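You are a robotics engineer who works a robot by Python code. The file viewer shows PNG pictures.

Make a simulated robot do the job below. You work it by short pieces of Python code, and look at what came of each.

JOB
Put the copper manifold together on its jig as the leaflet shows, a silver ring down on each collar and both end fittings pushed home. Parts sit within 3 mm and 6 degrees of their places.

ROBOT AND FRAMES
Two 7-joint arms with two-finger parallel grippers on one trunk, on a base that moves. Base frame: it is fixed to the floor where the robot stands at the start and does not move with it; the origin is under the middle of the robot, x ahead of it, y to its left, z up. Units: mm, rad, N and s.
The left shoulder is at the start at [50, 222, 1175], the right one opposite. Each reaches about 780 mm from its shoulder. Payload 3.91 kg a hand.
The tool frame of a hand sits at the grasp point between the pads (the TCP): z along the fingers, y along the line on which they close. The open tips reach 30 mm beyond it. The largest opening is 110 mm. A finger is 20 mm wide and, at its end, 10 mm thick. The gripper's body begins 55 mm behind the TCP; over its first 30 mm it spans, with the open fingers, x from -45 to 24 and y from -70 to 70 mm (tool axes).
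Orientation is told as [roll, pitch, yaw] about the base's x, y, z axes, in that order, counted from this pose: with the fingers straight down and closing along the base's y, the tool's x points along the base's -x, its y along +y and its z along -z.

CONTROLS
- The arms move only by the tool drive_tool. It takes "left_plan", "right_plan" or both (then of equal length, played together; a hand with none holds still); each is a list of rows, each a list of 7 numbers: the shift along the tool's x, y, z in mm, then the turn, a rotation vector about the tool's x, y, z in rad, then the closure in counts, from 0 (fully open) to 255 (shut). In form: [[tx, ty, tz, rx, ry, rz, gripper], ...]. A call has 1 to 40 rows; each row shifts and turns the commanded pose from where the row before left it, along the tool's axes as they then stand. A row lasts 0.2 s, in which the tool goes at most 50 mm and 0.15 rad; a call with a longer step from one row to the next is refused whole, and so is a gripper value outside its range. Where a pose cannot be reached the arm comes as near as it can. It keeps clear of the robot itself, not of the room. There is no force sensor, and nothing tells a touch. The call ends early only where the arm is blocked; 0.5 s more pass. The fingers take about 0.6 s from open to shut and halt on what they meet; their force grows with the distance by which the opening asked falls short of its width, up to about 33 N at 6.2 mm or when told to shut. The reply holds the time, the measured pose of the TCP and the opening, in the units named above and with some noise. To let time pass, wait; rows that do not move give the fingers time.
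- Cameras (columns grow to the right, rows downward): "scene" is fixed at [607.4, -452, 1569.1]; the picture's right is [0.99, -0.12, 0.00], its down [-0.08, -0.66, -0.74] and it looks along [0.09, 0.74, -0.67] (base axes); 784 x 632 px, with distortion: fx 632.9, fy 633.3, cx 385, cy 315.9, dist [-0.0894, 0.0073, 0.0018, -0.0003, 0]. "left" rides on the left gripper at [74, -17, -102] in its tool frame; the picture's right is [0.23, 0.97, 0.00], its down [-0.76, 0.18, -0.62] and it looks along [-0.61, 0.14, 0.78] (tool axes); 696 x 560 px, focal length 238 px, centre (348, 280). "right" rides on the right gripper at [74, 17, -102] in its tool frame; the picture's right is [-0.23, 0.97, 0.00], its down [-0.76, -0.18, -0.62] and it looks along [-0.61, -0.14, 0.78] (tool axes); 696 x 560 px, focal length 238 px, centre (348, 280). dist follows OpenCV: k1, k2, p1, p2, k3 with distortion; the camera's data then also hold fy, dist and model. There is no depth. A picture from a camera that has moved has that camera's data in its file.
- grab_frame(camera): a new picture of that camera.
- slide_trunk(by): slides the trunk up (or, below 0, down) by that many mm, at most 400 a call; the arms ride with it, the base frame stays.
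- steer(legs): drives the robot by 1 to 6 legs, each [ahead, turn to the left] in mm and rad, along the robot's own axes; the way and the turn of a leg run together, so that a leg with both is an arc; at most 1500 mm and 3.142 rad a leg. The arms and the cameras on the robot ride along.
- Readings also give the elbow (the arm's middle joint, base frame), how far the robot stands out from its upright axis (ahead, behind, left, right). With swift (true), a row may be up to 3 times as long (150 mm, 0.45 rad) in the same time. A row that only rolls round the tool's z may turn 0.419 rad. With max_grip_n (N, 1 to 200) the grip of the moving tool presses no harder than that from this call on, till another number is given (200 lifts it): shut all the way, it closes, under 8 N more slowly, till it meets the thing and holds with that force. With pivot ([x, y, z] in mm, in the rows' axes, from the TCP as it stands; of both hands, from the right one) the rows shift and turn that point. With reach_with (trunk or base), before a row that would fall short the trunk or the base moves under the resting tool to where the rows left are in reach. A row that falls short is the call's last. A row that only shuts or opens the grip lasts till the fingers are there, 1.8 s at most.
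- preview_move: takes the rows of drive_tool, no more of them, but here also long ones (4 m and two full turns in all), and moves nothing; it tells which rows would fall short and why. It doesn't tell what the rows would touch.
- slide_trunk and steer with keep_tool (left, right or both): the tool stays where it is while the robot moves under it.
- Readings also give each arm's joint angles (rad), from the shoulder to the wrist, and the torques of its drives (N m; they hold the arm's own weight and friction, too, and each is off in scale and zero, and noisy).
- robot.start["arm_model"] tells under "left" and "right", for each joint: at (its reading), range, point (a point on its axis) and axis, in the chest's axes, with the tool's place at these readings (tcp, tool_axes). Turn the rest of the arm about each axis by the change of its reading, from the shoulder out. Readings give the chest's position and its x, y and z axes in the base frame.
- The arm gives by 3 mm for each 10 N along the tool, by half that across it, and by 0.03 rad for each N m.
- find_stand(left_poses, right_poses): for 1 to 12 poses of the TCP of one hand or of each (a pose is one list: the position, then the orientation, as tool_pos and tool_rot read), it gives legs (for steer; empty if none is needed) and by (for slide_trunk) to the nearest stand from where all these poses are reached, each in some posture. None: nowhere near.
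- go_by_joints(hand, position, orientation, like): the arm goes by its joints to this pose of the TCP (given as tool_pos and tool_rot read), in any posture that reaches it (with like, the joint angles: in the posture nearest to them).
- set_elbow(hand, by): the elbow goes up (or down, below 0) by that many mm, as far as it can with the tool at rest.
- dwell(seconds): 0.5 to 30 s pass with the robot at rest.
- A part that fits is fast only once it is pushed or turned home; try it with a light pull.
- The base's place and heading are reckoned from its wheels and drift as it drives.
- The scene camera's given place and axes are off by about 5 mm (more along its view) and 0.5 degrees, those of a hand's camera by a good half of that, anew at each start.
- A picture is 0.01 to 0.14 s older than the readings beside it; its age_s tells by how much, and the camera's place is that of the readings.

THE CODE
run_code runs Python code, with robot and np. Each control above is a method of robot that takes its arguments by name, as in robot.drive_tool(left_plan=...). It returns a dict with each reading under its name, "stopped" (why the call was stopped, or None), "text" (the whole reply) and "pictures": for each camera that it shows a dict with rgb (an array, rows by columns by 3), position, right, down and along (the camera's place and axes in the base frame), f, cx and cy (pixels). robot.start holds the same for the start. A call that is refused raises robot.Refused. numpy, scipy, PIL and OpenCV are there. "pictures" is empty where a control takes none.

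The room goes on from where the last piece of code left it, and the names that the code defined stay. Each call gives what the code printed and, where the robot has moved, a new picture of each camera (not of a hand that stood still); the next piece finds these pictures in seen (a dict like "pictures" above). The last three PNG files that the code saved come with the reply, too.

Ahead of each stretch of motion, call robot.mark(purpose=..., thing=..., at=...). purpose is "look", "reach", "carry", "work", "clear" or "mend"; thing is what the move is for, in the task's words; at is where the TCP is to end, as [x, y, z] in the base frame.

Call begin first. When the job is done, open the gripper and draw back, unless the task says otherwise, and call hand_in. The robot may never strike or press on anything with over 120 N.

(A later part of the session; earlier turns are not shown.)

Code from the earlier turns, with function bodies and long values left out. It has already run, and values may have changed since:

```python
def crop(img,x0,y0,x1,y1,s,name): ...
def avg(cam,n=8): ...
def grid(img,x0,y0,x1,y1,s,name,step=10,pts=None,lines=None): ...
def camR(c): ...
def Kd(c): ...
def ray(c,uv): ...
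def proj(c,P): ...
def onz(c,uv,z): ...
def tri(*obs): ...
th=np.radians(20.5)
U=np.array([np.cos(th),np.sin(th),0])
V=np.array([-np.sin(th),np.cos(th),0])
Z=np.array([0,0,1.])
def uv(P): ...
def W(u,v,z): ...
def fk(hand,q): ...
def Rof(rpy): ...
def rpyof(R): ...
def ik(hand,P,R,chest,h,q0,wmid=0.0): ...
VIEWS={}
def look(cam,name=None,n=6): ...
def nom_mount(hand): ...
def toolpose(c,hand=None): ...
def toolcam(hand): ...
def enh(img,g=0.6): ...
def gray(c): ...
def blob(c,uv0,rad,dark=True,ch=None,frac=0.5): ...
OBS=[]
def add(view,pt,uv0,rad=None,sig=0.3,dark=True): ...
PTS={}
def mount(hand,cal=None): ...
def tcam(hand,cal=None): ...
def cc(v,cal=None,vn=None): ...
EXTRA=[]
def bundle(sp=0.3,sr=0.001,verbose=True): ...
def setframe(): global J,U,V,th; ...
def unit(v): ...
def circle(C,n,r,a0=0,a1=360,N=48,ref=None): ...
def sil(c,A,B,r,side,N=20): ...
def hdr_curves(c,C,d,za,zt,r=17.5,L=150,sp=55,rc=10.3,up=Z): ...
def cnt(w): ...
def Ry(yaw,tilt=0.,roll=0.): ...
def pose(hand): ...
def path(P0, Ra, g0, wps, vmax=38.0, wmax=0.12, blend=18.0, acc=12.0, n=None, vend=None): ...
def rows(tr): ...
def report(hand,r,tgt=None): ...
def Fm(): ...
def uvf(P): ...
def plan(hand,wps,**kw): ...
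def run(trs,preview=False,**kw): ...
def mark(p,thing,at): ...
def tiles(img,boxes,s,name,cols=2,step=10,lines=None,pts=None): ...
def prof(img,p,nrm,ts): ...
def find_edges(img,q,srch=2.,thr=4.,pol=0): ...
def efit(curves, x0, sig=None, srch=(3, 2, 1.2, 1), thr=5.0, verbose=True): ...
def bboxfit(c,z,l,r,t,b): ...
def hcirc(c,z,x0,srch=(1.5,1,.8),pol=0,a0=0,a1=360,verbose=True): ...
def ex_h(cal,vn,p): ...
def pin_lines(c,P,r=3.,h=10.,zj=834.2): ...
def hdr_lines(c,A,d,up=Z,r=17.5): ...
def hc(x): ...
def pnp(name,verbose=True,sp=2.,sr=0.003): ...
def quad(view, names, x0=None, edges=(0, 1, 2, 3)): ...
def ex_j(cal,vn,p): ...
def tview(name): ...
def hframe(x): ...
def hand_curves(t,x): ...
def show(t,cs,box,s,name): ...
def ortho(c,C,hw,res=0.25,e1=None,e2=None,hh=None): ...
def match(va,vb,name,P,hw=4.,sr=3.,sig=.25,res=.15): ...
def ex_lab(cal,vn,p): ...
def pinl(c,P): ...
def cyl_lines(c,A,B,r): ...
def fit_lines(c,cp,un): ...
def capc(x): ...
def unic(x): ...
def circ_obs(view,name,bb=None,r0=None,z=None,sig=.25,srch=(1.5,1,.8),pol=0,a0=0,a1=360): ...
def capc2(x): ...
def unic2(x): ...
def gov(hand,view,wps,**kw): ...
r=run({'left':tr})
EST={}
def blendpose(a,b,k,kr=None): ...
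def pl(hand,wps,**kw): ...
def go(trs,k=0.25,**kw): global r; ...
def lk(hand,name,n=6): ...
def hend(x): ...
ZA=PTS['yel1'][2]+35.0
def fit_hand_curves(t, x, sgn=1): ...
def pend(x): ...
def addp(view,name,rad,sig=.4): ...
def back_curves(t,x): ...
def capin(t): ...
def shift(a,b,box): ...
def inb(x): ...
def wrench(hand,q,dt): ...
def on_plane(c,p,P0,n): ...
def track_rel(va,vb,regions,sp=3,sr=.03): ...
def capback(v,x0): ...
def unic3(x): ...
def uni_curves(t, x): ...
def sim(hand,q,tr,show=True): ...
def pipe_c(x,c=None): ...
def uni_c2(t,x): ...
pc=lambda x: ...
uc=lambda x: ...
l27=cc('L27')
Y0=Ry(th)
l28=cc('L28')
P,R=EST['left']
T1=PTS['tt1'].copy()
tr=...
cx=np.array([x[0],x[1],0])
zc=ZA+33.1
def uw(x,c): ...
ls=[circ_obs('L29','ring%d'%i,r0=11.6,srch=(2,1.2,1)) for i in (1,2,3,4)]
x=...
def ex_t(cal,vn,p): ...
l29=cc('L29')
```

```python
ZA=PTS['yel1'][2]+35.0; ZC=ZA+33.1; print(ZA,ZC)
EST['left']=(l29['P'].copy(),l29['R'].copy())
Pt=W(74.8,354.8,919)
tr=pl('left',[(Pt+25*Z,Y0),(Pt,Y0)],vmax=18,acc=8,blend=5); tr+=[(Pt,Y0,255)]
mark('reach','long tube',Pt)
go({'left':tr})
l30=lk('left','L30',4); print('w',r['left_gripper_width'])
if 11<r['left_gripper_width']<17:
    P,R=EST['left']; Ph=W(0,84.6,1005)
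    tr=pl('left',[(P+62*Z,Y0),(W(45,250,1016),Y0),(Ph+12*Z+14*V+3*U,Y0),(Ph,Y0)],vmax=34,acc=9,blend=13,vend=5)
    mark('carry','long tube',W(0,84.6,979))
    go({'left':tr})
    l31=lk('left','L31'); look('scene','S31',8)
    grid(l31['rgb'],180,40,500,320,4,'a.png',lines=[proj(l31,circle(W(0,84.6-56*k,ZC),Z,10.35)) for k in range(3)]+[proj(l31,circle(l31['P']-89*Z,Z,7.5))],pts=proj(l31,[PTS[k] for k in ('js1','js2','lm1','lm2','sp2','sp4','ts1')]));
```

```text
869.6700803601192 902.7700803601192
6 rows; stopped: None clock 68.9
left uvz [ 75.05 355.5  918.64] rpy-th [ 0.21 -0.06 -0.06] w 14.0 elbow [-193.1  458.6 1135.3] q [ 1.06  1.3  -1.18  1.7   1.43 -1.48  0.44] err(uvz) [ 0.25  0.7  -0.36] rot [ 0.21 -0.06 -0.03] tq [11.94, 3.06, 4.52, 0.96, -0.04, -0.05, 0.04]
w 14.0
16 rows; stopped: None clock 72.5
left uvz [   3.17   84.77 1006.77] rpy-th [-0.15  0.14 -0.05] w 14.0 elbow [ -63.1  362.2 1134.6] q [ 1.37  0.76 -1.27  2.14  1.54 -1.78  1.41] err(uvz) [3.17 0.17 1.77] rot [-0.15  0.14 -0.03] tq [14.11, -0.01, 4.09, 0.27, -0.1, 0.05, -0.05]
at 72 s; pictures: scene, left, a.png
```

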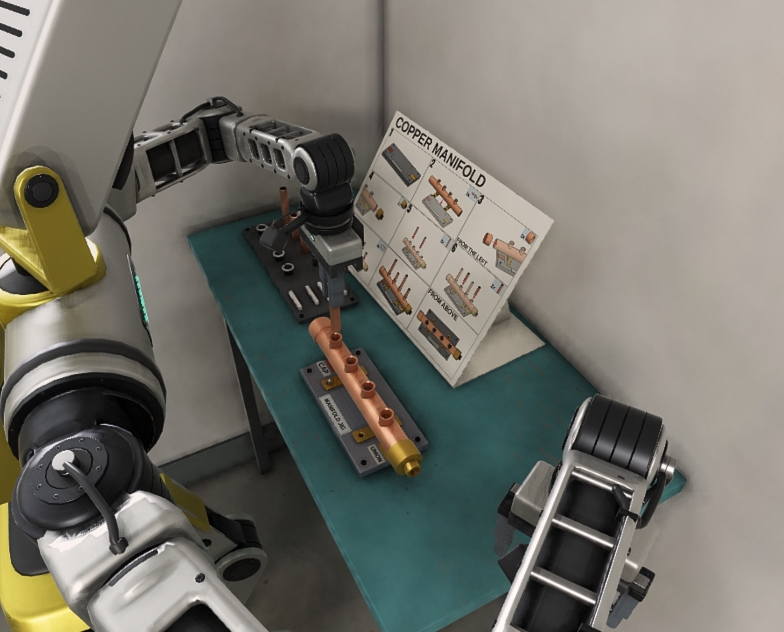

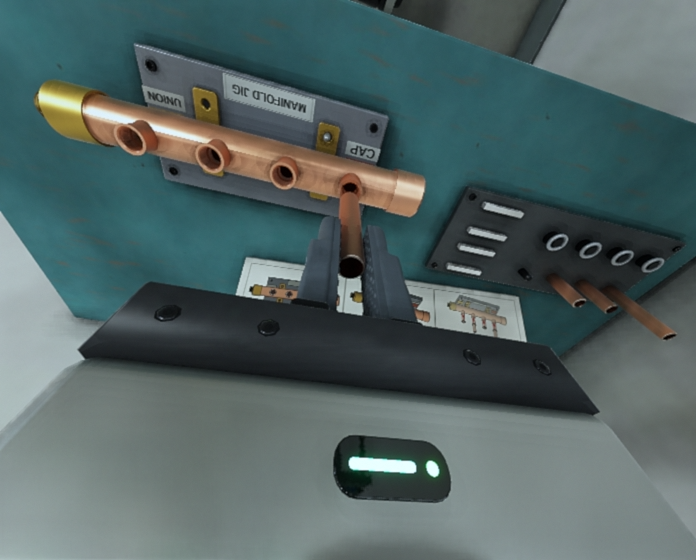

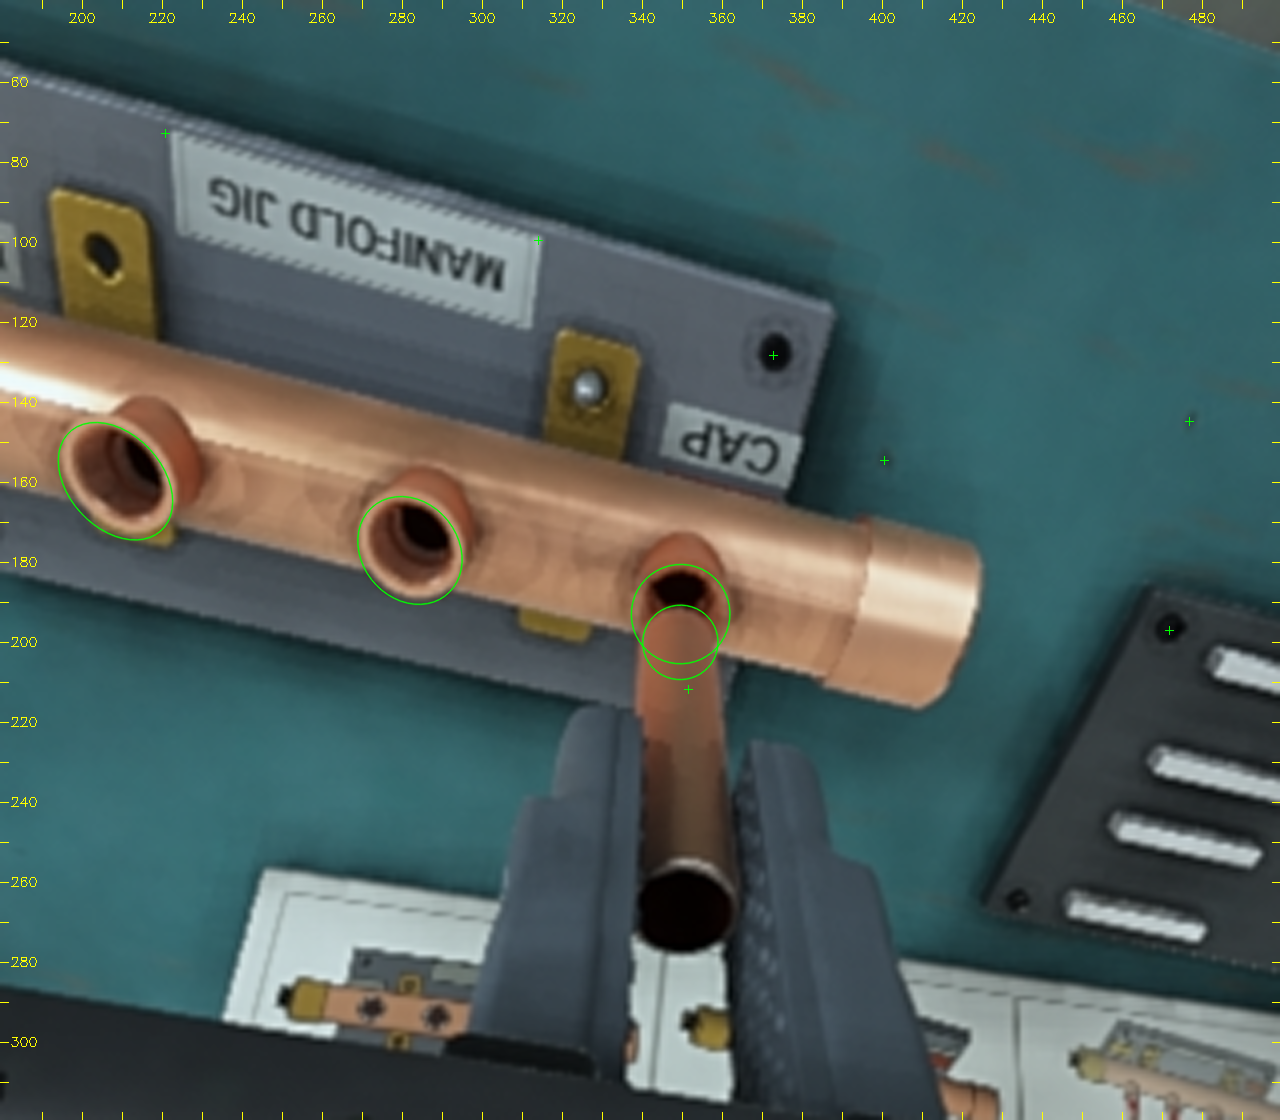

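```python
def visible(c,P,marg=8):
    q=proj(c,P)[0]; return marg<q[0]<696-marg and marg<q[1]<270+0.13*(q[0]-150)
def autopnp(name,pts,sp=1.2,sr=.002):
    for it in range(2):
        c=cc(name)
        for n in pts:
            if not visible(c,PTS[n]): continue
            q=proj(c,circle(PTS[n],Z,4.2)); rad=max(np.ptp(q,axis=0))/2+2
            try: addp(name,n,rad,.3)
            except Exception as e: print('skip',n)
        pnp(name,sp=sp,sr=sr,verbose=it==1)
    c=cc(name); print('tcp',uvf(c['P']),np.degrees(rpyof(c['R'])-[0,0,th]).round(2)); return c
l31=autopnp('L31',['js1','js3','js4','ts1','ts2','ts3'])
def hdr_c(c,x,ks=(0,1,2,3)):
    d=unit(V-x[2]*U); C=W(x[0],x[1],0); out=[]
    for k in ks: out+=[(c,circle(C+(84-56*k)*d+x[3]*Z,Z,x[4],N=50))]
    out+=[(c,sil(c,C-115*d+ZA*Z,C+118*d+ZA*Z,17.55,s,80)) for s in (1,-1)]
    return out
s31=cc('S31')
xH=efit(lambda x:hdr_c(l31,x,(1,2,3))+hdr_c(s31,x,(1,2,3))[:3],[0,.6,0,ZC,10.35],sig=[1,1,.005,.3,.1],srch=(1.5,1,.8))
def COL(k): return W(xH[0],xH[1],ZC)+(84-56*k)*unit(V-xH[2]*U)
def tube_c(t,x,L):
    # x: bottom x,y (tool), top x,y ; bottom z
    B=np.array([x[0],x[1],x[4]]); T=np.array([x[2],x[3],x[4]-L]); d=unit(B-T)
    return [(t,circle(B,d,7.5,-75,75,N=30,ref=[1,-.25,0])),(t,circle(T,d,6.35,-100,100,N=40,ref=[1,-.25,0])),(t,circle(T,d,7.5,120,240,N=30,ref=[1,-.25,0]))]+[(t,sil(t,B-1*d,B-min(30,L-32)*d,7.5,s,12)) for s in (1,-1)]
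t31=tview('L31'); xt=efit(lambda x:tube_c(t31,x,90),[0,0,0,0,89],sig=[1,.5,1,.3,.4],srch=(2,1.2,1))
B=l31['P']+l31['R']@[xt[0],xt[1],xt[4]]; T=l31['P']+l31['R']@[xt[2],xt[3],xt[4]-90]
print('bottom',uvf(B),'top',uvf(T),'collar',uvf(COL(0)))
def tube_s(c,x,B,T):
    o=x[0]*unit(camR(c)[0]*[1,1,0]); d=unit(T-B); return [(c,sil(c,B+o+4*d,B+o+50*d,7.5,s,25)) for s in (1,-1)]
xs=efit(lambda x:tube_s(s31,x,B,T),[0.],srch=(1.5,1))
tiles(None,[(320,165,385,290,l31['rgb'],[proj(c[0],c[1]) for c in tube_c(t31,xt,90)]+[proj(l31,circle(COL(0),Z,10.35))]),(300,270,365,395,s31['rgb'],[proj(c[0],c[1]) for c in tube_s(s31,xs,B,T)]+[proj(s31,circle(COL(k),Z,10.35)) for k in range(3)])],9,'a.png',step=5)
```

```text
L31 pnp [0.4564, 0.2104, 1.1086, -0.0023, -0.0006, 0.0009] res [ 0.1 -0.1  0.3  0.7 -0.6 -0.2 -0.3  0.6  1.1 -0.9 -0.3  0.1]
tcp [   1.29   84.69 1006.55] [-0.17  0.05  0.02]
efit [-0.264, 0.284, -0.002, 902.0, 10.478] n 424 mad 0.17
efit [-1.953, -0.098, -3.274, 0.619, 92.702] n 127 mad 0.22
bottom [  3.17  84.31 913.85] top [   4.56   85.3  1003.84] collar [ -0.08  84.28 902.77]
efit [-1.089] n 48 mad 0.14
at 72 s; pictures: a.png
```

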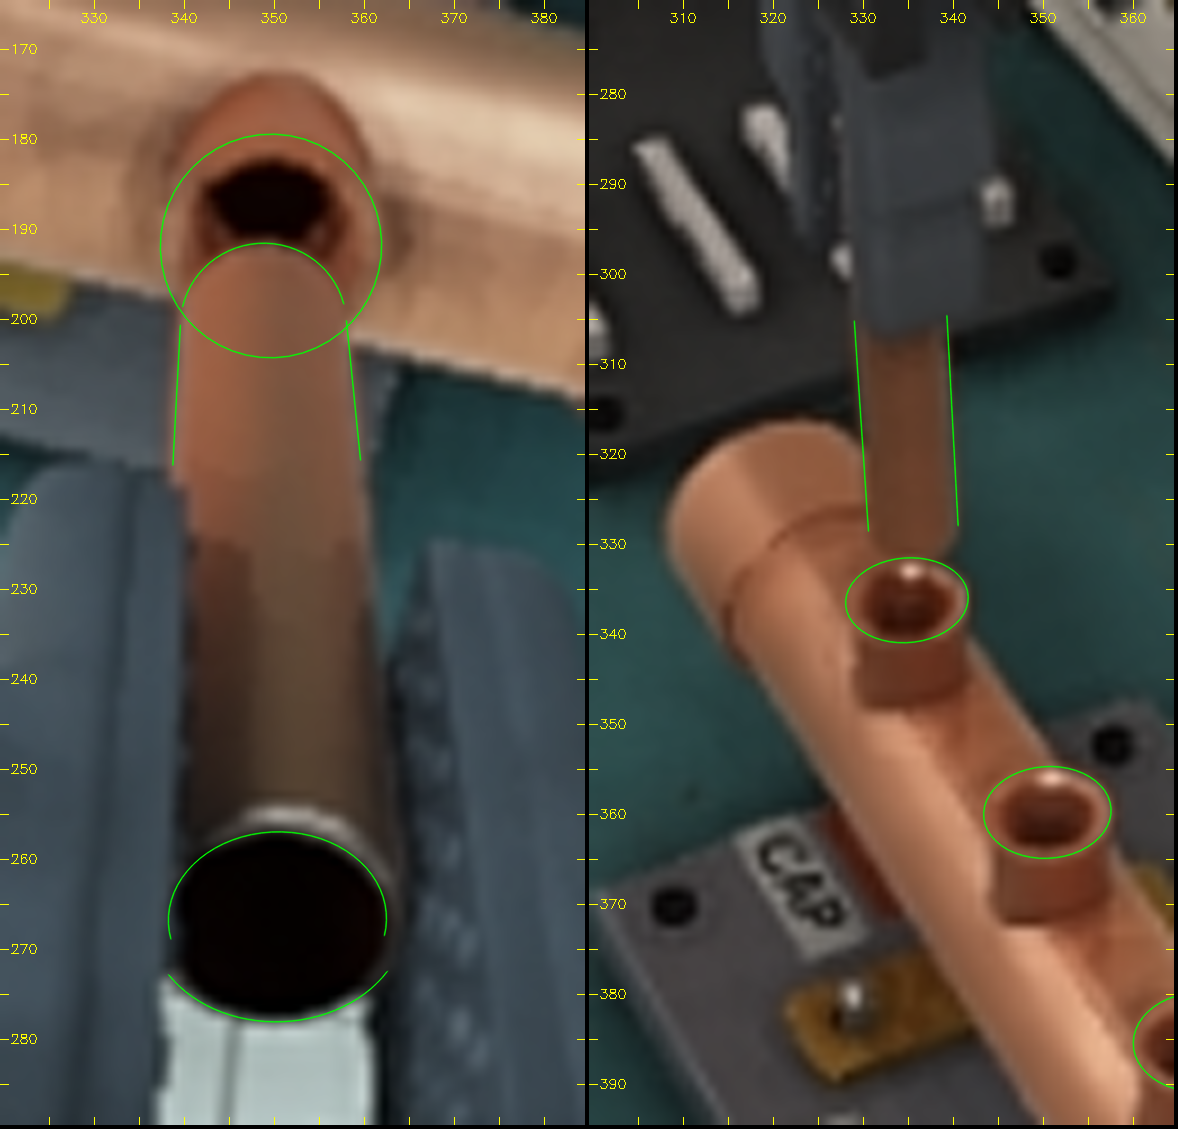

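```python
def tube_b(t,x,zb,L):
    B=np.array([x[0],x[1],zb]); T=np.array([x[2],x[3],zb-L]); d=unit(B-T); ref=[1,-.25,0]
    return [(t,circle(B,d,7.4,-70,70,N=30,ref=ref)),(t,circle(T,d,7.5,125,235,N=30,ref=ref))]+[(t,sil(t,B-1*d,B-min(30,L-32)*d,7.5,s,14)) for s in (1,-1)]
def tubefit(name,zb,L,x0=(0,0,0,0)):
    t=tview(name); c=cc(name); x=efit(lambda x:tube_b(t,x,zb,L),x0,sig=[1,.5,1,.2],srch=(2,1.2,1))
    B=c['P']+c['R']@[x[0],x[1],zb]; T=c['P']+c['R']@[x[2],x[3],zb-L]; print('bottom',uvf(B),'top',uvf(T)); return x,B,T
xt,B,T=tubefit('L31',89,90); xs=efit(lambda x:tube_s(s31,x,B,T),[0.],srch=(1.5,1))
EST['left']=(l31['P'].copy(),l31['R'].copy()); P,R=EST['left']
dl=(COL(0)-B)*[1,1,0]; dz=ZC+3-B[2]; print(Fm()@dl,dz)
mark('carry','long tube',W(0,84.6,979))
tr=pl('left',[(P+dl+0.4*dz*Z,R),(P+dl+dz*Z,R)],vmax=5,acc=3,blend=0)
go({'left':tr},k=0)
lk('left','L32'); look('scene','S32',8); s32=cc('S32')
l32=autopnp('L32',['js1','js3','js4','ts1','ts2','ts3'])
xH=efit(lambda x:hdr_c(l32,x,(1,2,3))+hdr_c(s32,x,(1,2,3))[:3],xH,sig=[1,1,.005,.3,.1],srch=(1.5,1,.8))
xt,B,T=tubefit('L32',89,90,xt); xs=efit(lambda x:tube_s(s32,x,B,T),[0.],srch=(1.5,1)); print('collar',uvf(COL(0)))
t32=tview('L32')
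tiles(None,[(320,165,385,290,l32['rgb'],[proj(c[0],c[1]) for c in tube_b(t32,xt,89,90)]+[proj(l32,circle(COL(0),Z,10.35))]),(300,270,365,395,s32['rgb'],[])],9,'a.png',step=5)
```

```text
efit [-0.728, -0.348, -0.274, -0.275] n 91 mad 0.14
bottom [  1.95  84.07 917.55] top [   1.57   84.41 1007.55]
efit [0.362] n 47 mad 0.12
[-2.027  0.214  0.   ] -11.781974641500256
4 rows; stopped: None clock 73.7
left uvz [  0.05  84.49 995.3 ] rpy-th [-0.18  0.19 -0.07] w 14.0 elbow [ -63.8  362.8 1126.7] q [ 1.35  0.77 -1.28  2.15  1.51 -1.77  1.41] err(uvz) [ 0.79 -0.41  0.53] rot [-0.01  0.14 -0.09] tq [14.33, 0.35, 4.16, 0.73, -0.12, 0.06, 0.02]
L32 pnp [-0.586, 0.015, 0.8254, -0.001, 0.0004, -0.0009] res [-0.1 -0.6  0.2  0.4 -0.4  0.1  0.3  0.4  0.6 -0.9 -0.3  0.7]
tcp [ -1.28  85.11 995.59] [-0.22  0.09 -0.03]
efit [-0.183, 0.342, -0.002, 902.017, 10.476] n 419 mad 0.17
efit [-0.859, -0.234, -0.402, -0.912] n 90 mad 0.15
bottom [ -0.56  84.54 906.59] top [ -0.88  84.2  996.6 ]
efit [0.162] n 47 mad 0.13
collar [ -0.03  84.34 902.77]
at 74 s; pictures: scene, left, a.png
```

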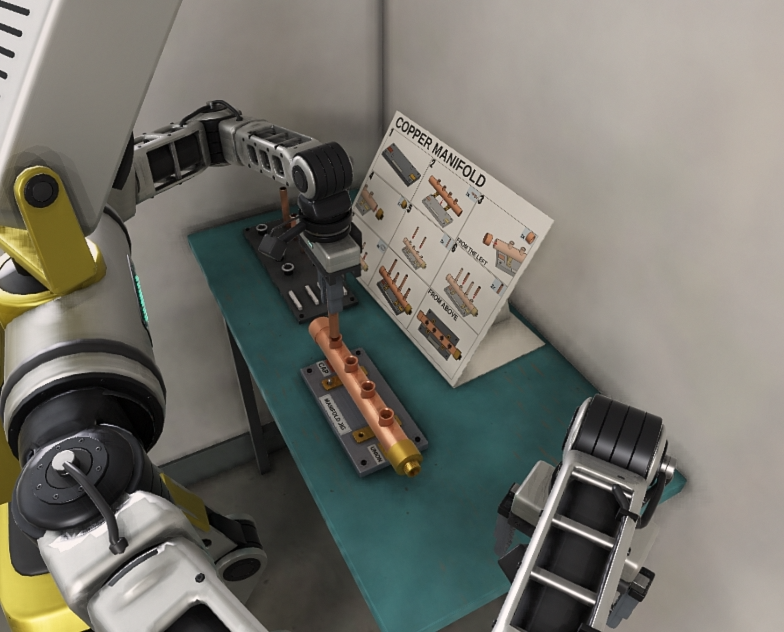

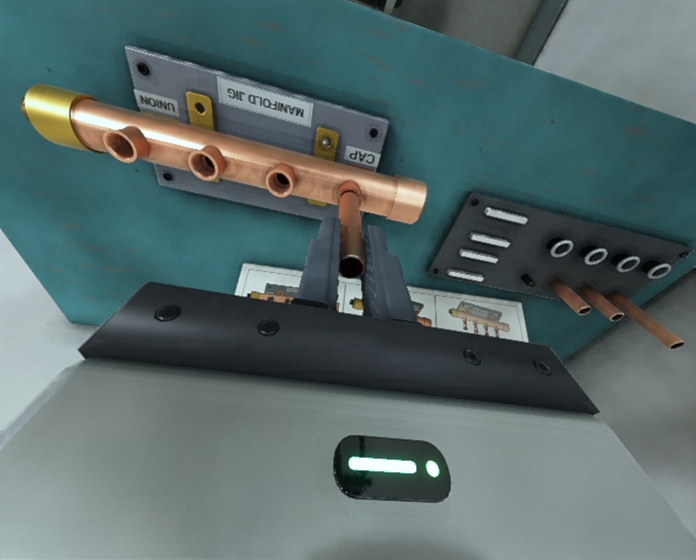

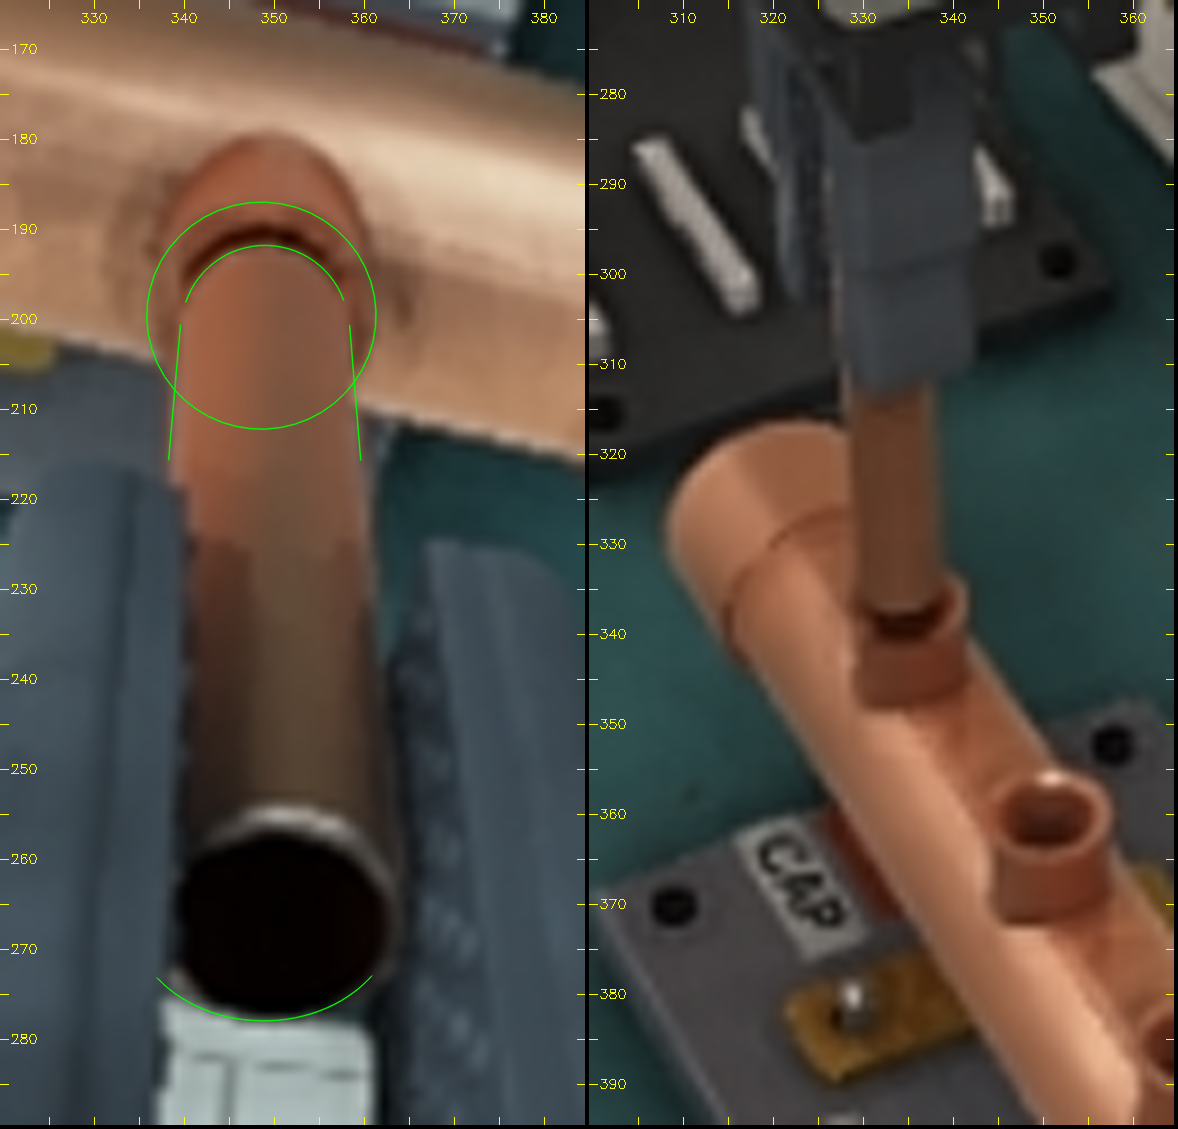

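```python
def insert(name,k,B,zb,L,thing,nm2):
    c=cc(name); EST['left']=(c['P'].copy(),c['R'].copy()); P,R=EST['left']; b0=np.array(r['left_joint torques'])
    dl=0.8*(COL(k)-B)*[1,1,0]; dz=ZC-13.3-1.5-B[2]
    mark('carry',thing,P+dl+dz*Z)
    tr=pl('left',[(P+dl-2.0*Z,R),(P+dl+dz*Z,R)],vmax=4.5,acc=2.5,blend=0)
    go({'left':tr},k=0)
    lk('left',nm2); c=autopnp(nm2,['js1','js3','js4','ts1','ts2','ts3'],sp=2)
    print('cmd',uvf(tr[-1][0]),'bottom z',c['P'][2]-zb,'depth',ZC-(c['P'][2]-zb),'tube in hand',shift(name,nm2,(336,250,366,280)),wrench('left',r['left_joint angles'],np.array(r['left_joint torques'])-b0))
    return c
l33=insert('L32',0,B,89,90,'long tube','L33')
grid(l33['rgb'],300,165,405,290,7,'a.png',step=5);
```

```text
6 rows; stopped: None clock 75.1
left uvz [  0.48  85.1  979.51] rpy-th [-0.17  0.03  0.02] w 14.0 elbow [ -66.   362.7 1121.3] q [ 1.31  0.77 -1.31  2.15  1.46 -1.74  1.4 ] err(uvz) [1.34 0.14 2.54] rot [ 0.04 -0.06  0.05] tq [10.35, 0.11, 2.41, 0.19, -0.25, 0.06, 0.01]
L33 pnp [-0.0192, 0.6418, 2.1863, -0.0005, -0.0001, 0.0011] res [-0.1 -0.   0.2  0.4 -0.2 -0.2 -0.4  0.3  0.8 -0.4]
tcp [ -0.65  85.56 979.16] [-0.24  0.1   0.04]
cmd [ -0.85  84.95 976.97] bottom z 890.1560703616469 depth 12.614009998472284 tube in hand (0.125, 0.125, 0.88) (array([ 1. , -0.4, -8.5]), array([ 0.06,  0.07, -0.01]))
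at 75 s; pictures: scene, left, a.png
```

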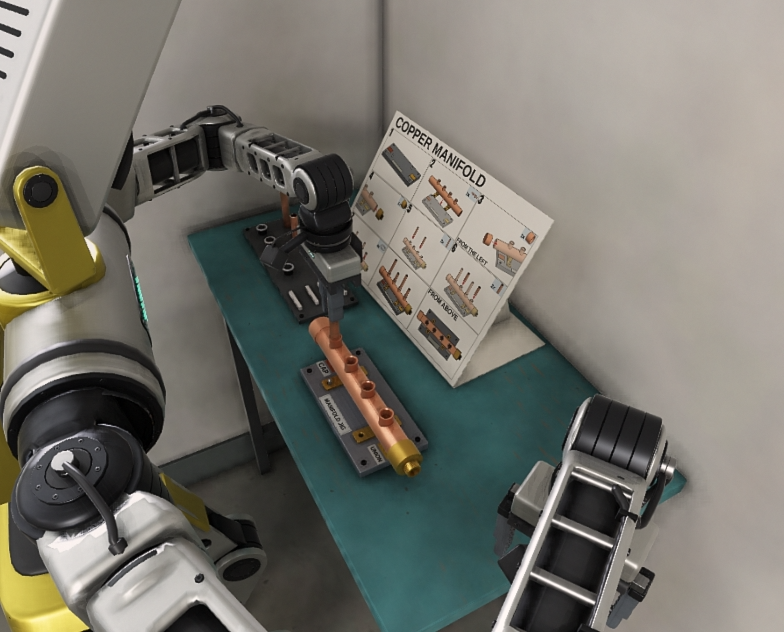

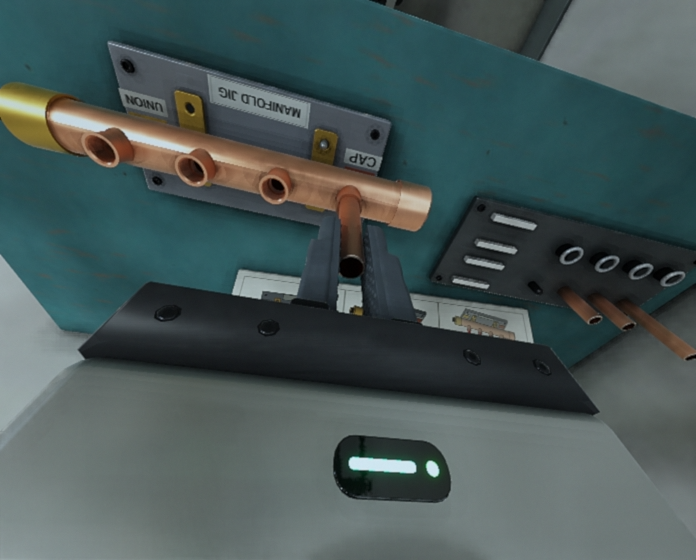

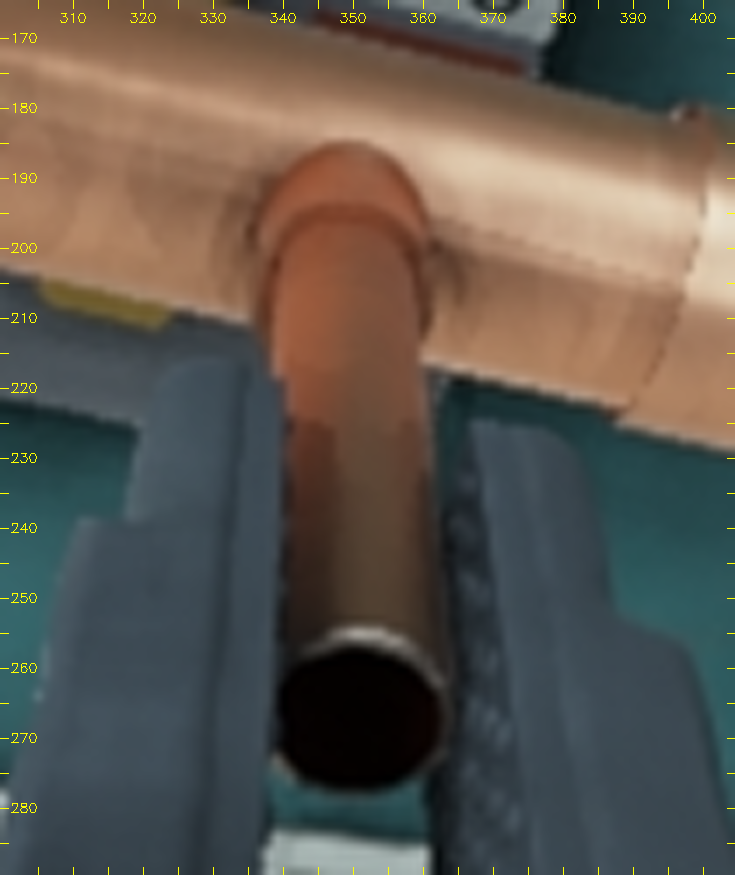

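```python
def release(thing,w=30):
    P,R=EST['left']; mark('clear',thing,P)
    go({'left':[(P,R,255),(P,R,cnt(w))]},k=0.2)
def fetch(Pt,thing,via,w=30,hov=45):
    P,R=EST['left']
    tr=pl('left',via+[(Pt+(hov+18)*Z,Y0,cnt(w)),(Pt+hov*0.6*Z,Y0),(Pt,Y0)],vmax=42,acc=11,blend=13,vend=5); tr+=[(Pt,Y0,255)]
    print([uv(t[0]).tolist() for t in tr])
    mark('reach',thing,Pt); go({'left':tr}); return r['left_gripper_width']
def measure_tube(name,k,zb,L,ks):
    global xH
    lk('left',name); s=look('scene','S'+name[1:],8); s=cc('S'+name[1:])
    c=autopnp(name,['js1','js3','js4','ts1','ts2','ts3'])
    if ks: xH=efit(lambda x:hdr_c(c,x,ks),xH,sig=[.5,.5,.002,.1,.05],srch=(1.5,1,.8))
    xt,B,T=tubefit(name,zb,L); xs=efit(lambda x:tube_s2(s,x,B,T,L),[0.],srch=(1.5,1)); print('collar',uvf(COL(k)),'off',(Fm()@(B-COL(k))).round(2))
    t=tview(name); q=proj(s,COL(k))[0]
    tiles(None,[(320,175,385,290,c['rgb'],[proj(a[0],a[1]) for a in tube_b(t,xt,zb,L)]+[proj(c,circle(COL(k),Z,10.35))]),(q[0]-32,q[1]-70,q[0]+33,q[1]+45,s['rgb'],[proj(s,circle(COL(k),Z,10.35))])],8,'a.png',step=5)
    return B
def tube_s2(c,x,B,T,L):
    o=x[0]*unit(camR(c)[0]*[1,1,0]); d=unit(T-B); return [(c,sil(c,B+o+4*d,B+o+(L-40)*d,7.5,s,20)) for s in (1,-1)]
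release('long tube')
P,R=EST['left']
w=fetch(W(74.8,504.8,919),'long tube',[(P+58*Z,Y0)])
if 11<w<17:
    P,R=EST['left']; Ph=COL(2)+(89+3.5)*Z
    tr=pl('left',[(P+88*Z,Y0),(W(52,90,1016),Y0),(Ph+24*Z+6*V+6*U,Y0),(Ph+12*Z,Y0),(Ph,Y0)],vmax=38,acc=9,blend=11,vend=4)
    print([uv(t[0]).tolist() for t in tr]); sim('left',r['left_joint angles'],tr)
    mark('carry','long tube',COL(2)+76*Z)
    go({'left':tr})
    B=measure_tube('L34',2,89,90,(1,3))
```

```text
1 rows; stopped: None clock 75.7
left uvz [ -0.43  85.98 976.15] rpy-th [-0.02 -0.12 -0.09] w 29.9 elbow [ -67.5  364.4 1120.6] q [ 1.31  0.77 -1.31  2.15  1.45 -1.73  1.4 ] err(uvz) [ 0.42  1.02 -0.82] rot [ 0.19 -0.21 -0.06] tq [14.09, 0.51, 4.37, 0.92, -0.01, 0.07, 0.03]
[[-0.8, 85.2, 976.8], [-0.8, 85.2, 983.1], [-0.8, 85.2, 999.9], [-0.2, 88.3, 1026.8], [6.2, 123.7, 1030.0], [13.4, 163.8, 1024.9], [20.6, 204.0, 1019.9], [27.9, 244.2, 1014.8], [35.1, 284.3, 1009.7], [42.3, 324.5, 1004.7], [49.6, 364.7, 999.6], [56.7, 404.4, 994.6], [63.2, 440.2, 990.1], [68.8, 471.3, 986.2], [73.4, 497.0, 980.0], [74.8, 504.6, 960.1], [74.8, 504.8, 942.6], [74.8, 504.8, 930.0], [74.8, 504.8, 922.1], [74.8, 504.8, 919.0], [74.8, 504.8, 919.0]]
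20 rows; stopped: None clock 80.3
left uvz [ 75.32 505.38 918.91] rpy-th [-0.18 -0.13  0.03] w 14.1 elbow [-206.6  467.  1150.4] q [ 1.12  1.37 -1.25  1.25  1.53 -1.43 -0.07] err(uvz) [ 0.52  0.58 -0.09] rot [-0.18 -0.13  0.06] tq [10.95, 3.2, 4.45, 0.17, -0.07, -0.04, 0.0]
[[74.9, 504.9, 919.0], [74.9, 504.9, 924.2], [74.9, 504.9, 938.0], [74.9, 504.9, 960.3], [74.9, 504.6, 991.2], [73.4, 477.2, 1007.6], [71.3, 440.1, 1008.4], [69.3, 403.1, 1009.2], [67.3, 366.0, 1010.0], [65.2, 329.0, 1010.8], [63.2, 291.9, 1011.6], [61.1, 254.9, 1012.4], [59.1, 217.8, 1013.2], [57.0, 180.8, 1014.0], [55.0, 143.7, 1014.8], [52.9, 107.3, 1015.6], [45.8, 75.3, 1016.4], [34.7, 48.3, 1017.2], [25.0, 24.8, 1017.9], [16.8, 4.9, 1018.5], [9.8, -11.4, 1018.2], [3.9, -22.4, 1012.7], [1.0, -26.3, 1003.9], [0.1, -27.3, 997.8], [-0.2, -27.7, 995.3]]
[ 74.9 504.9 919. ] [ 1.13  1.37 -1.25  1.26  1.52 -1.44 -0.07] elbow [-208.6  466.2 1148. ]
[ 74.9 504.9 960.3] [ 1.2   1.39 -1.21  1.28  1.51 -1.55 -0.06] elbow [-211.3  467.8 1156.3]
[  71.3  440.1 1008.4] [ 1.28  1.4  -1.16  1.53  1.52 -1.69  0.17] elbow [-213.8  468.9 1163.9]
[  65.2  329.  1010.8] [ 1.29  1.31 -1.16  1.81  1.54 -1.73  0.55] elbow [-188.4  459.8 1157.1]
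[  59.1  217.8 1013.2] [ 1.32  1.08 -1.17  1.96  1.53 -1.78  0.91] elbow [-130.3  427.6 1144.7]
[  52.9  107.3 1015.6] [ 1.36  0.77 -1.22  1.96  1.51 -1.82  1.21] elbow [ -63.2  362.2 1135.7]
[  25.    24.8 1017.9] [ 1.39  0.52 -1.25  1.95  1.51 -1.84  1.46] elbow [ -26.7  298.8 1133.3]
[   3.9  -22.4 1012.7] [ 1.39  0.37 -1.29  1.93  1.49 -1.83  1.58] elbow [ -12.8  256.5 1130.2]
[ -0.2 -27.7 995.3] [ 1.36  0.36 -1.32  1.93  1.45 -1.8   1.59] elbow [ -13.6  253.4 1121.1]
24 rows; stopped: None clock 85.4
left uvz [  1.71 -27.35 993.5 ] rpy-th [ 0.12  0.26 -0.07] w 14.1 elbow [ -12.6  257.8 1143.7] q [ 1.45  0.38 -1.42  1.93  1.51 -1.7   1.59] err(uvz) [ 1.95  0.3  -1.77] rot [ 0.12  0.26 -0.04] tq [16.3, -0.15, 4.54, 0.88, -0.08, 0.07, 0.02]
L34 pnp [-0.6566, 0.3259, -0.9947, -0.0009, -0.0002, 0.0017] res [-0.4  1.   0.2  0.2 -0.4 -0.8 -1.4  1.   2.9 -2.1]
tcp [ -0.26 -27.05 993.83] [-0.02  0.07  0.07]
efit [-0.352, 0.769, -0.0, 902.026, 10.482] n 247 mad 0.08
efit [-1.552, -0.215, -0.675, -0.045] n 89 mad 0.14
bottom [  1.18 -27.3  904.83] top [  0.42 -27.1  994.83]
efit [0.316] n 35 mad 0.38
collar [ -0.35 -27.23 902.77] off [ 1.54 -0.07  2.06]
at 85 s; pictures: scene, left, a.png
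```

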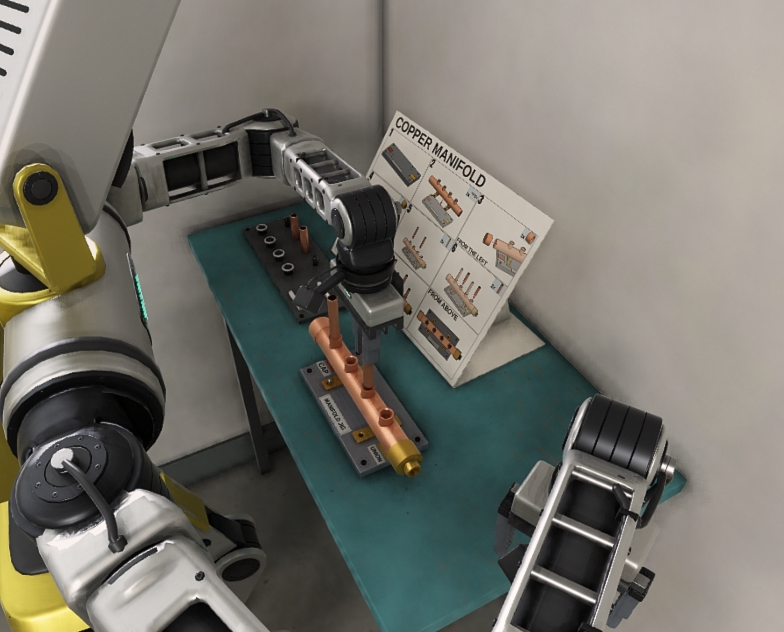

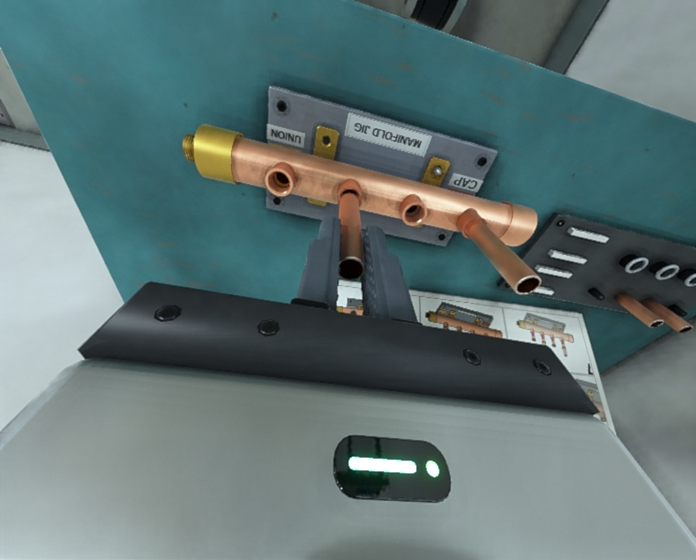

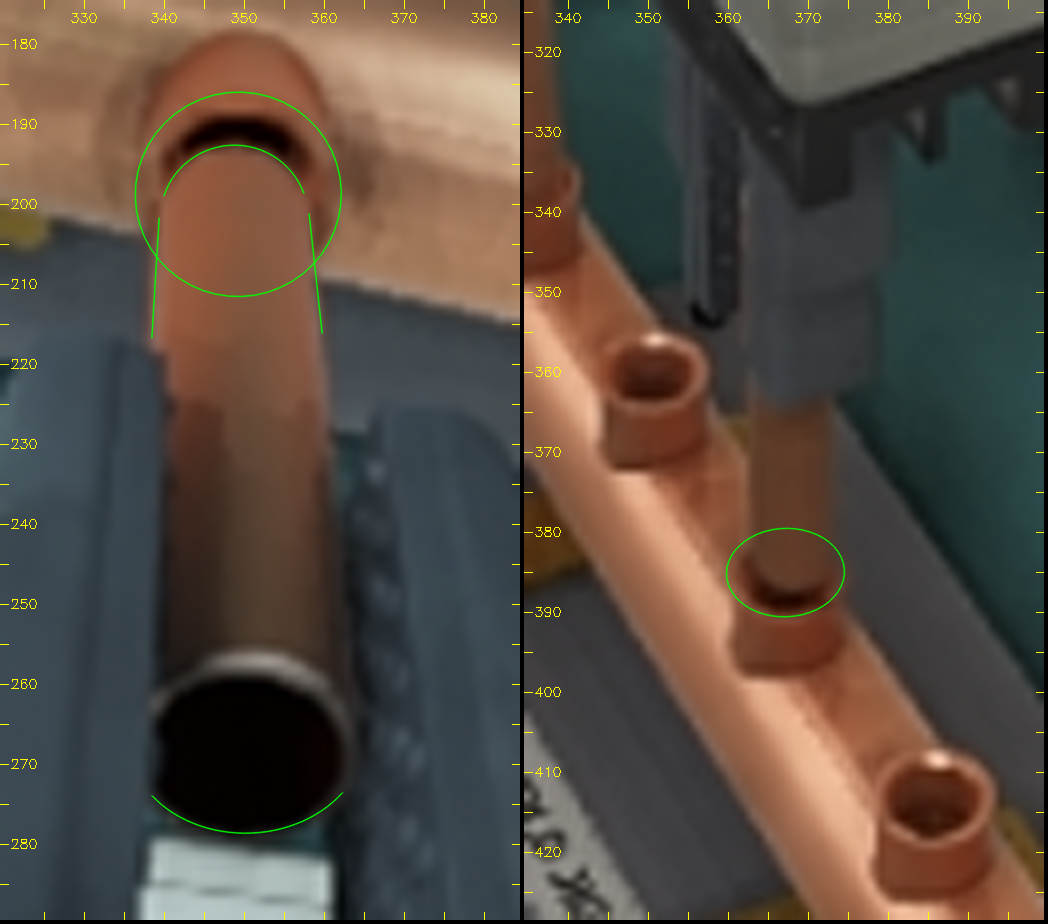

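```python
OBS[:]=[o for o in OBS if not(o[0]=='L34' and o[1]=='ts2')]
JS=['js1','js2','js4','ts1']
c=autopnp('L34',JS+['js3'][:0]); xH=efit(lambda x:hdr_c(c,x,(1,3)),xH,sig=[.5,.5,.002,.1,.05],srch=(1.5,1,.8))
xt,B,T=tubefit('L34',89,90); print('off',Fm()@(B-COL(2)))
def insert(name,k,B,zb,L,thing,nm2,pts,gain=.9):
    c=cc(name); EST['left']=(c['P'].copy(),c['R'].copy()); P,R=EST['left']; b0=np.array(r['left_joint torques'])
    dl=gain*(COL(k)-B)*[1,1,0]; dz=ZC-12.8-1.5-B[2]; gap=B[2]-ZC
    mark('carry',thing,P+dl+dz*Z)
    P1=P+dl-max(gap-1.8,0.2)*Z
    tr=[(P,R,255),(P1,R,255)]+path(P1,R,255,[(P+dl+dz*Z,R)],vmax=4.5,acc=2,blend=0)[1:]
    go({'left':tr},k=0)
    lk('left',nm2); c=autopnp(nm2,pts,sp=2)
    print('cmd',uvf(tr[-1][0]),'depth',ZC-(c['P'][2]-zb),'tube in hand',shift(name,nm2,(340,250,364,276)),wrench('left',r['left_joint angles'],np.array(r['left_joint torques'])-b0))
    grid(c['rgb'],300,165,405,290,6,'a.png',step=5)
    return c
l35=insert('L34',2,B,89,90,'long tube','L35',JS)
```

```text
L34 pnp [-0.5592, 0.2506, -0.9723, -0.0008, -0.0, 0.0002] res [ 0.7  0.5  0.   0.1  0.1 -0.2 -0.3 -0.4 -0.4 -0.1]
tcp [ -0.19 -27.16 993.86] [-0.02  0.08 -0.02]
efit [-0.247, 0.674, -0.002, 902.033, 10.482] n 246 mad 0.08
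efit [-1.552, -0.215, -0.675, -0.045] n 89 mad 0.14
bottom [  1.24 -27.4  904.85] top [  0.49 -27.2  994.86]
off [ 1.53  -0.071  2.084]
7 rows; stopped: None clock 87.0
left uvz [ -1.38 -27.32 978.2 ] rpy-th [ 0.08  0.25 -0.11] w 14.1 elbow [ -11.7  260.1 1136.9] q [ 1.42  0.39 -1.45  1.94  1.47 -1.68  1.6 ] err(uvz) [ 0.18 -0.23  0.73] rot [ 0.09  0.17 -0.08] tq [15.09, -0.33, 4.06, 0.44, -0.15, 0.14, -0.02]
L35 pnp [-0.4167, -0.477, 0.921, -0.0003, 0.0, -0.0004] res [ 0.2  0.2  0.2 -0.1 -0.2 -0.1 -0.2  0. ]
tcp [ -2.12 -27.4  978.39] [-0.03  0.09 -0.05]
cmd [ -1.57 -27.09 977.47] depth 13.376987371226505 tube in hand (0.0, 0.0, 1.0) (array([ 1.3, -1. , -2.5]), array([ 0.1 ,  0.17, -0.04]))
at 87 s; pictures: scene, left, a.png
```

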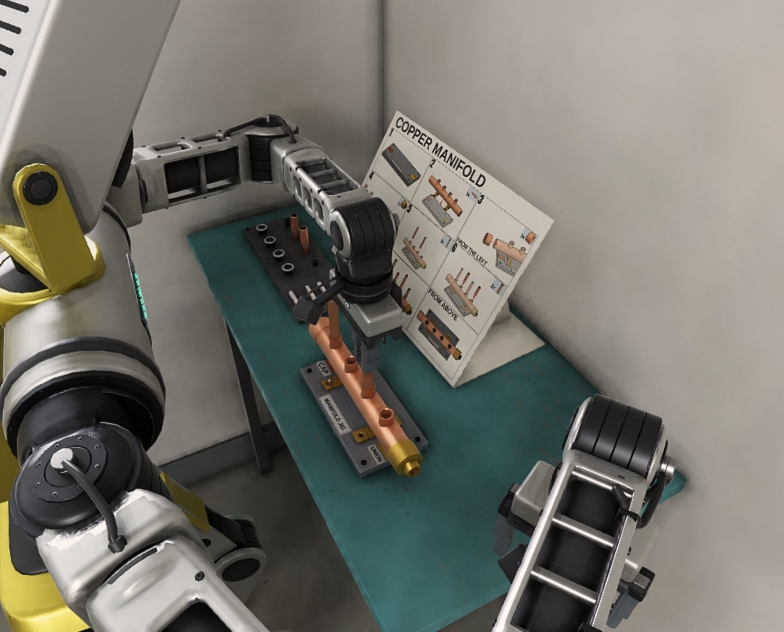

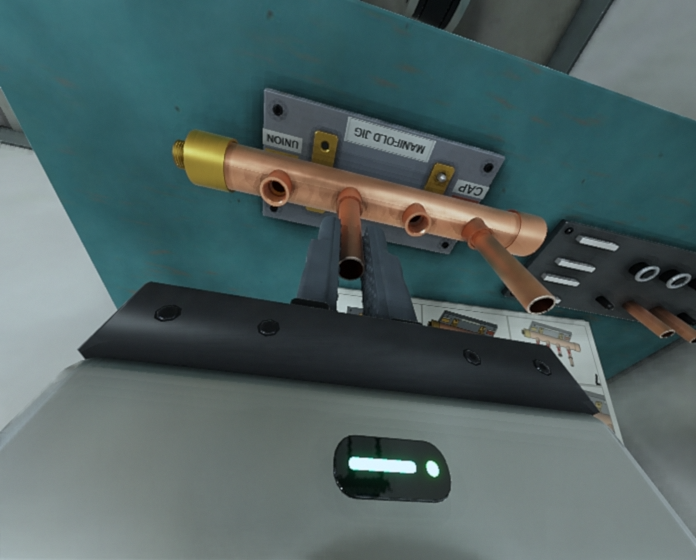

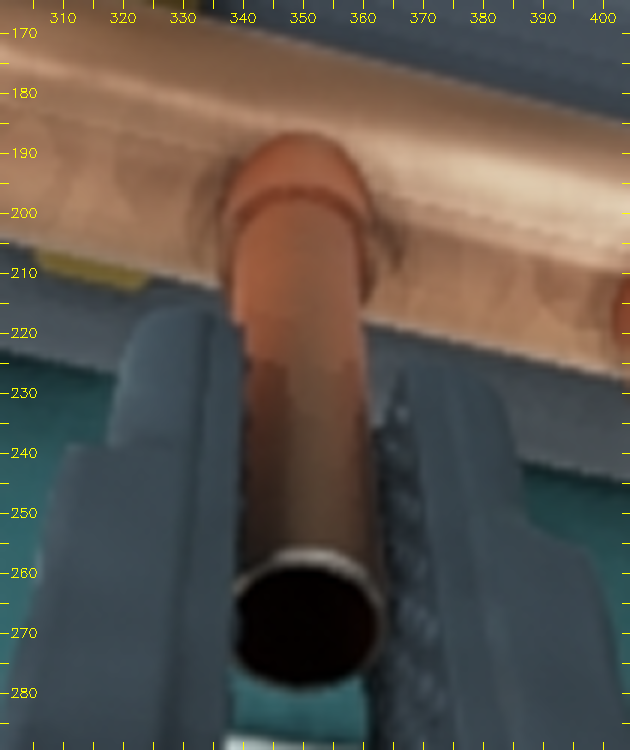

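```python
release('long tube')
P,R=EST['left']
w=fetch(W(74.8,404.7,886),'short tube',[(P+60*Z,Y0),(W(40,130,1030),Y0)])
if 11<w<17:
    P,R=EST['left']; Ph=COL(1)+(55.7+4)*Z-0.7*U
    tr=pl('left',[(P+62*Z,Y0),(W(62,230,978),Y0),(W(48,60,984),Y0),(Ph+22*Z+6*U+2*V,Y0),(Ph+11*Z,Y0),(Ph,Y0)],vmax=38,acc=9,blend=11,vend=4)
    print([uv(t[0]).tolist() for t in tr])
    mark('carry','short tube',COL(1)+43*Z)
    go({'left':tr})
    lk('left','L36'); look('scene','S36',8)
    c=cc('L36'); grid(c['rgb'],60,0,696,330,2,'a.png',pts=proj(c,[PTS[k] for k in ('js1','js2','js3','js4','ts1','ts2')]),lines=[proj(c,circle(COL(k),Z,10.35)) for k in range(4)]);
```

```text
1 rows; stopped: None clock 87.6
left uvz [ -0.7  -27.66 977.96] rpy-th [ 0.01  0.27 -0.17] w 30.1 elbow [ -13.   260.3 1136.7] q [ 1.42  0.39 -1.45  1.94  1.47 -1.68  1.6 ] err(uvz) [ 0.87 -0.57  0.49] rot [ 0.02  0.19 -0.15] tq [16.09, -0.46, 4.61, 0.82, -0.03, -0.01, 0.05]
[[-1.4, -27.2, 977.6], [-1.4, -27.2, 983.7], [-1.4, -27.2, 999.8], [-1.0, -25.6, 1026.1], [7.1, 5.2, 1036.0], [17.4, 44.2, 1034.1], [27.7, 83.1, 1032.3], [37.7, 122.2, 1029.9], [43.9, 160.9, 1020.9], [48.8, 199.3, 1009.6], [53.6, 237.7, 998.2], [58.5, 276.1, 986.9], [63.3, 313.8, 975.8], [67.5, 347.3, 965.9], [71.2, 376.5, 957.3], [74.1, 399.3, 945.9], [74.8, 404.5, 925.6], [74.8, 404.7, 908.8], [74.8, 404.7, 896.6], [74.8, 404.7, 889.0], [74.8, 404.7, 886.0], [74.8, 404.7, 886.0]]
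21 rows; stopped: None clock 92.4
left uvz [ 75.21 404.42 885.92] rpy-th [ 0.03  0.23 -0.08] w 14.1 elbow [-197.3  461.6 1143.1] q [ 1.09  1.33 -1.33  1.54  1.46 -1.34  0.27] err(uvz) [ 0.41 -0.28 -0.08] rot [ 0.03  0.23 -0.05] tq [11.22, 3.03, 4.4, 0.47, -0.05, -0.03, 0.06]
[[74.9, 404.6, 886.0], [74.9, 404.6, 891.0], [74.9, 404.6, 904.1], [74.9, 404.6, 925.4], [74.0, 392.2, 949.4], [71.4, 357.2, 956.1], [68.8, 321.6, 962.3], [66.1, 286.0, 968.4], [63.5, 250.4, 974.5], [60.7, 214.5, 978.5], [57.8, 178.4, 979.8], [54.9, 143.6, 981.1], [52.3, 112.2, 982.2], [50.0, 84.5, 983.1], [44.4, 61.3, 983.9], [29.4, 47.4, 984.2], [15.5, 37.9, 983.7], [5.1, 31.5, 978.9], [0.8, 29.4, 970.7], [-0.5, 28.8, 964.9], [-0.9, 28.7, 962.5]]
20 rows; stopped: None clock 96.7
left uvz [  0.1   28.57 962.08] rpy-th [0.06 0.11 0.03] w 14.1 elbow [ -41.5  310.6 1103.1] q [ 1.27  0.57 -1.35  2.05  1.37 -1.74  1.5 ] err(uvz) [ 1.01 -0.1  -0.39] rot [0.06 0.11 0.06] tq [14.95, 0.06, 4.04, 1.36, -0.13, 0.06, 0.06]
at 97 s; pictures: scene, left, a.png
```

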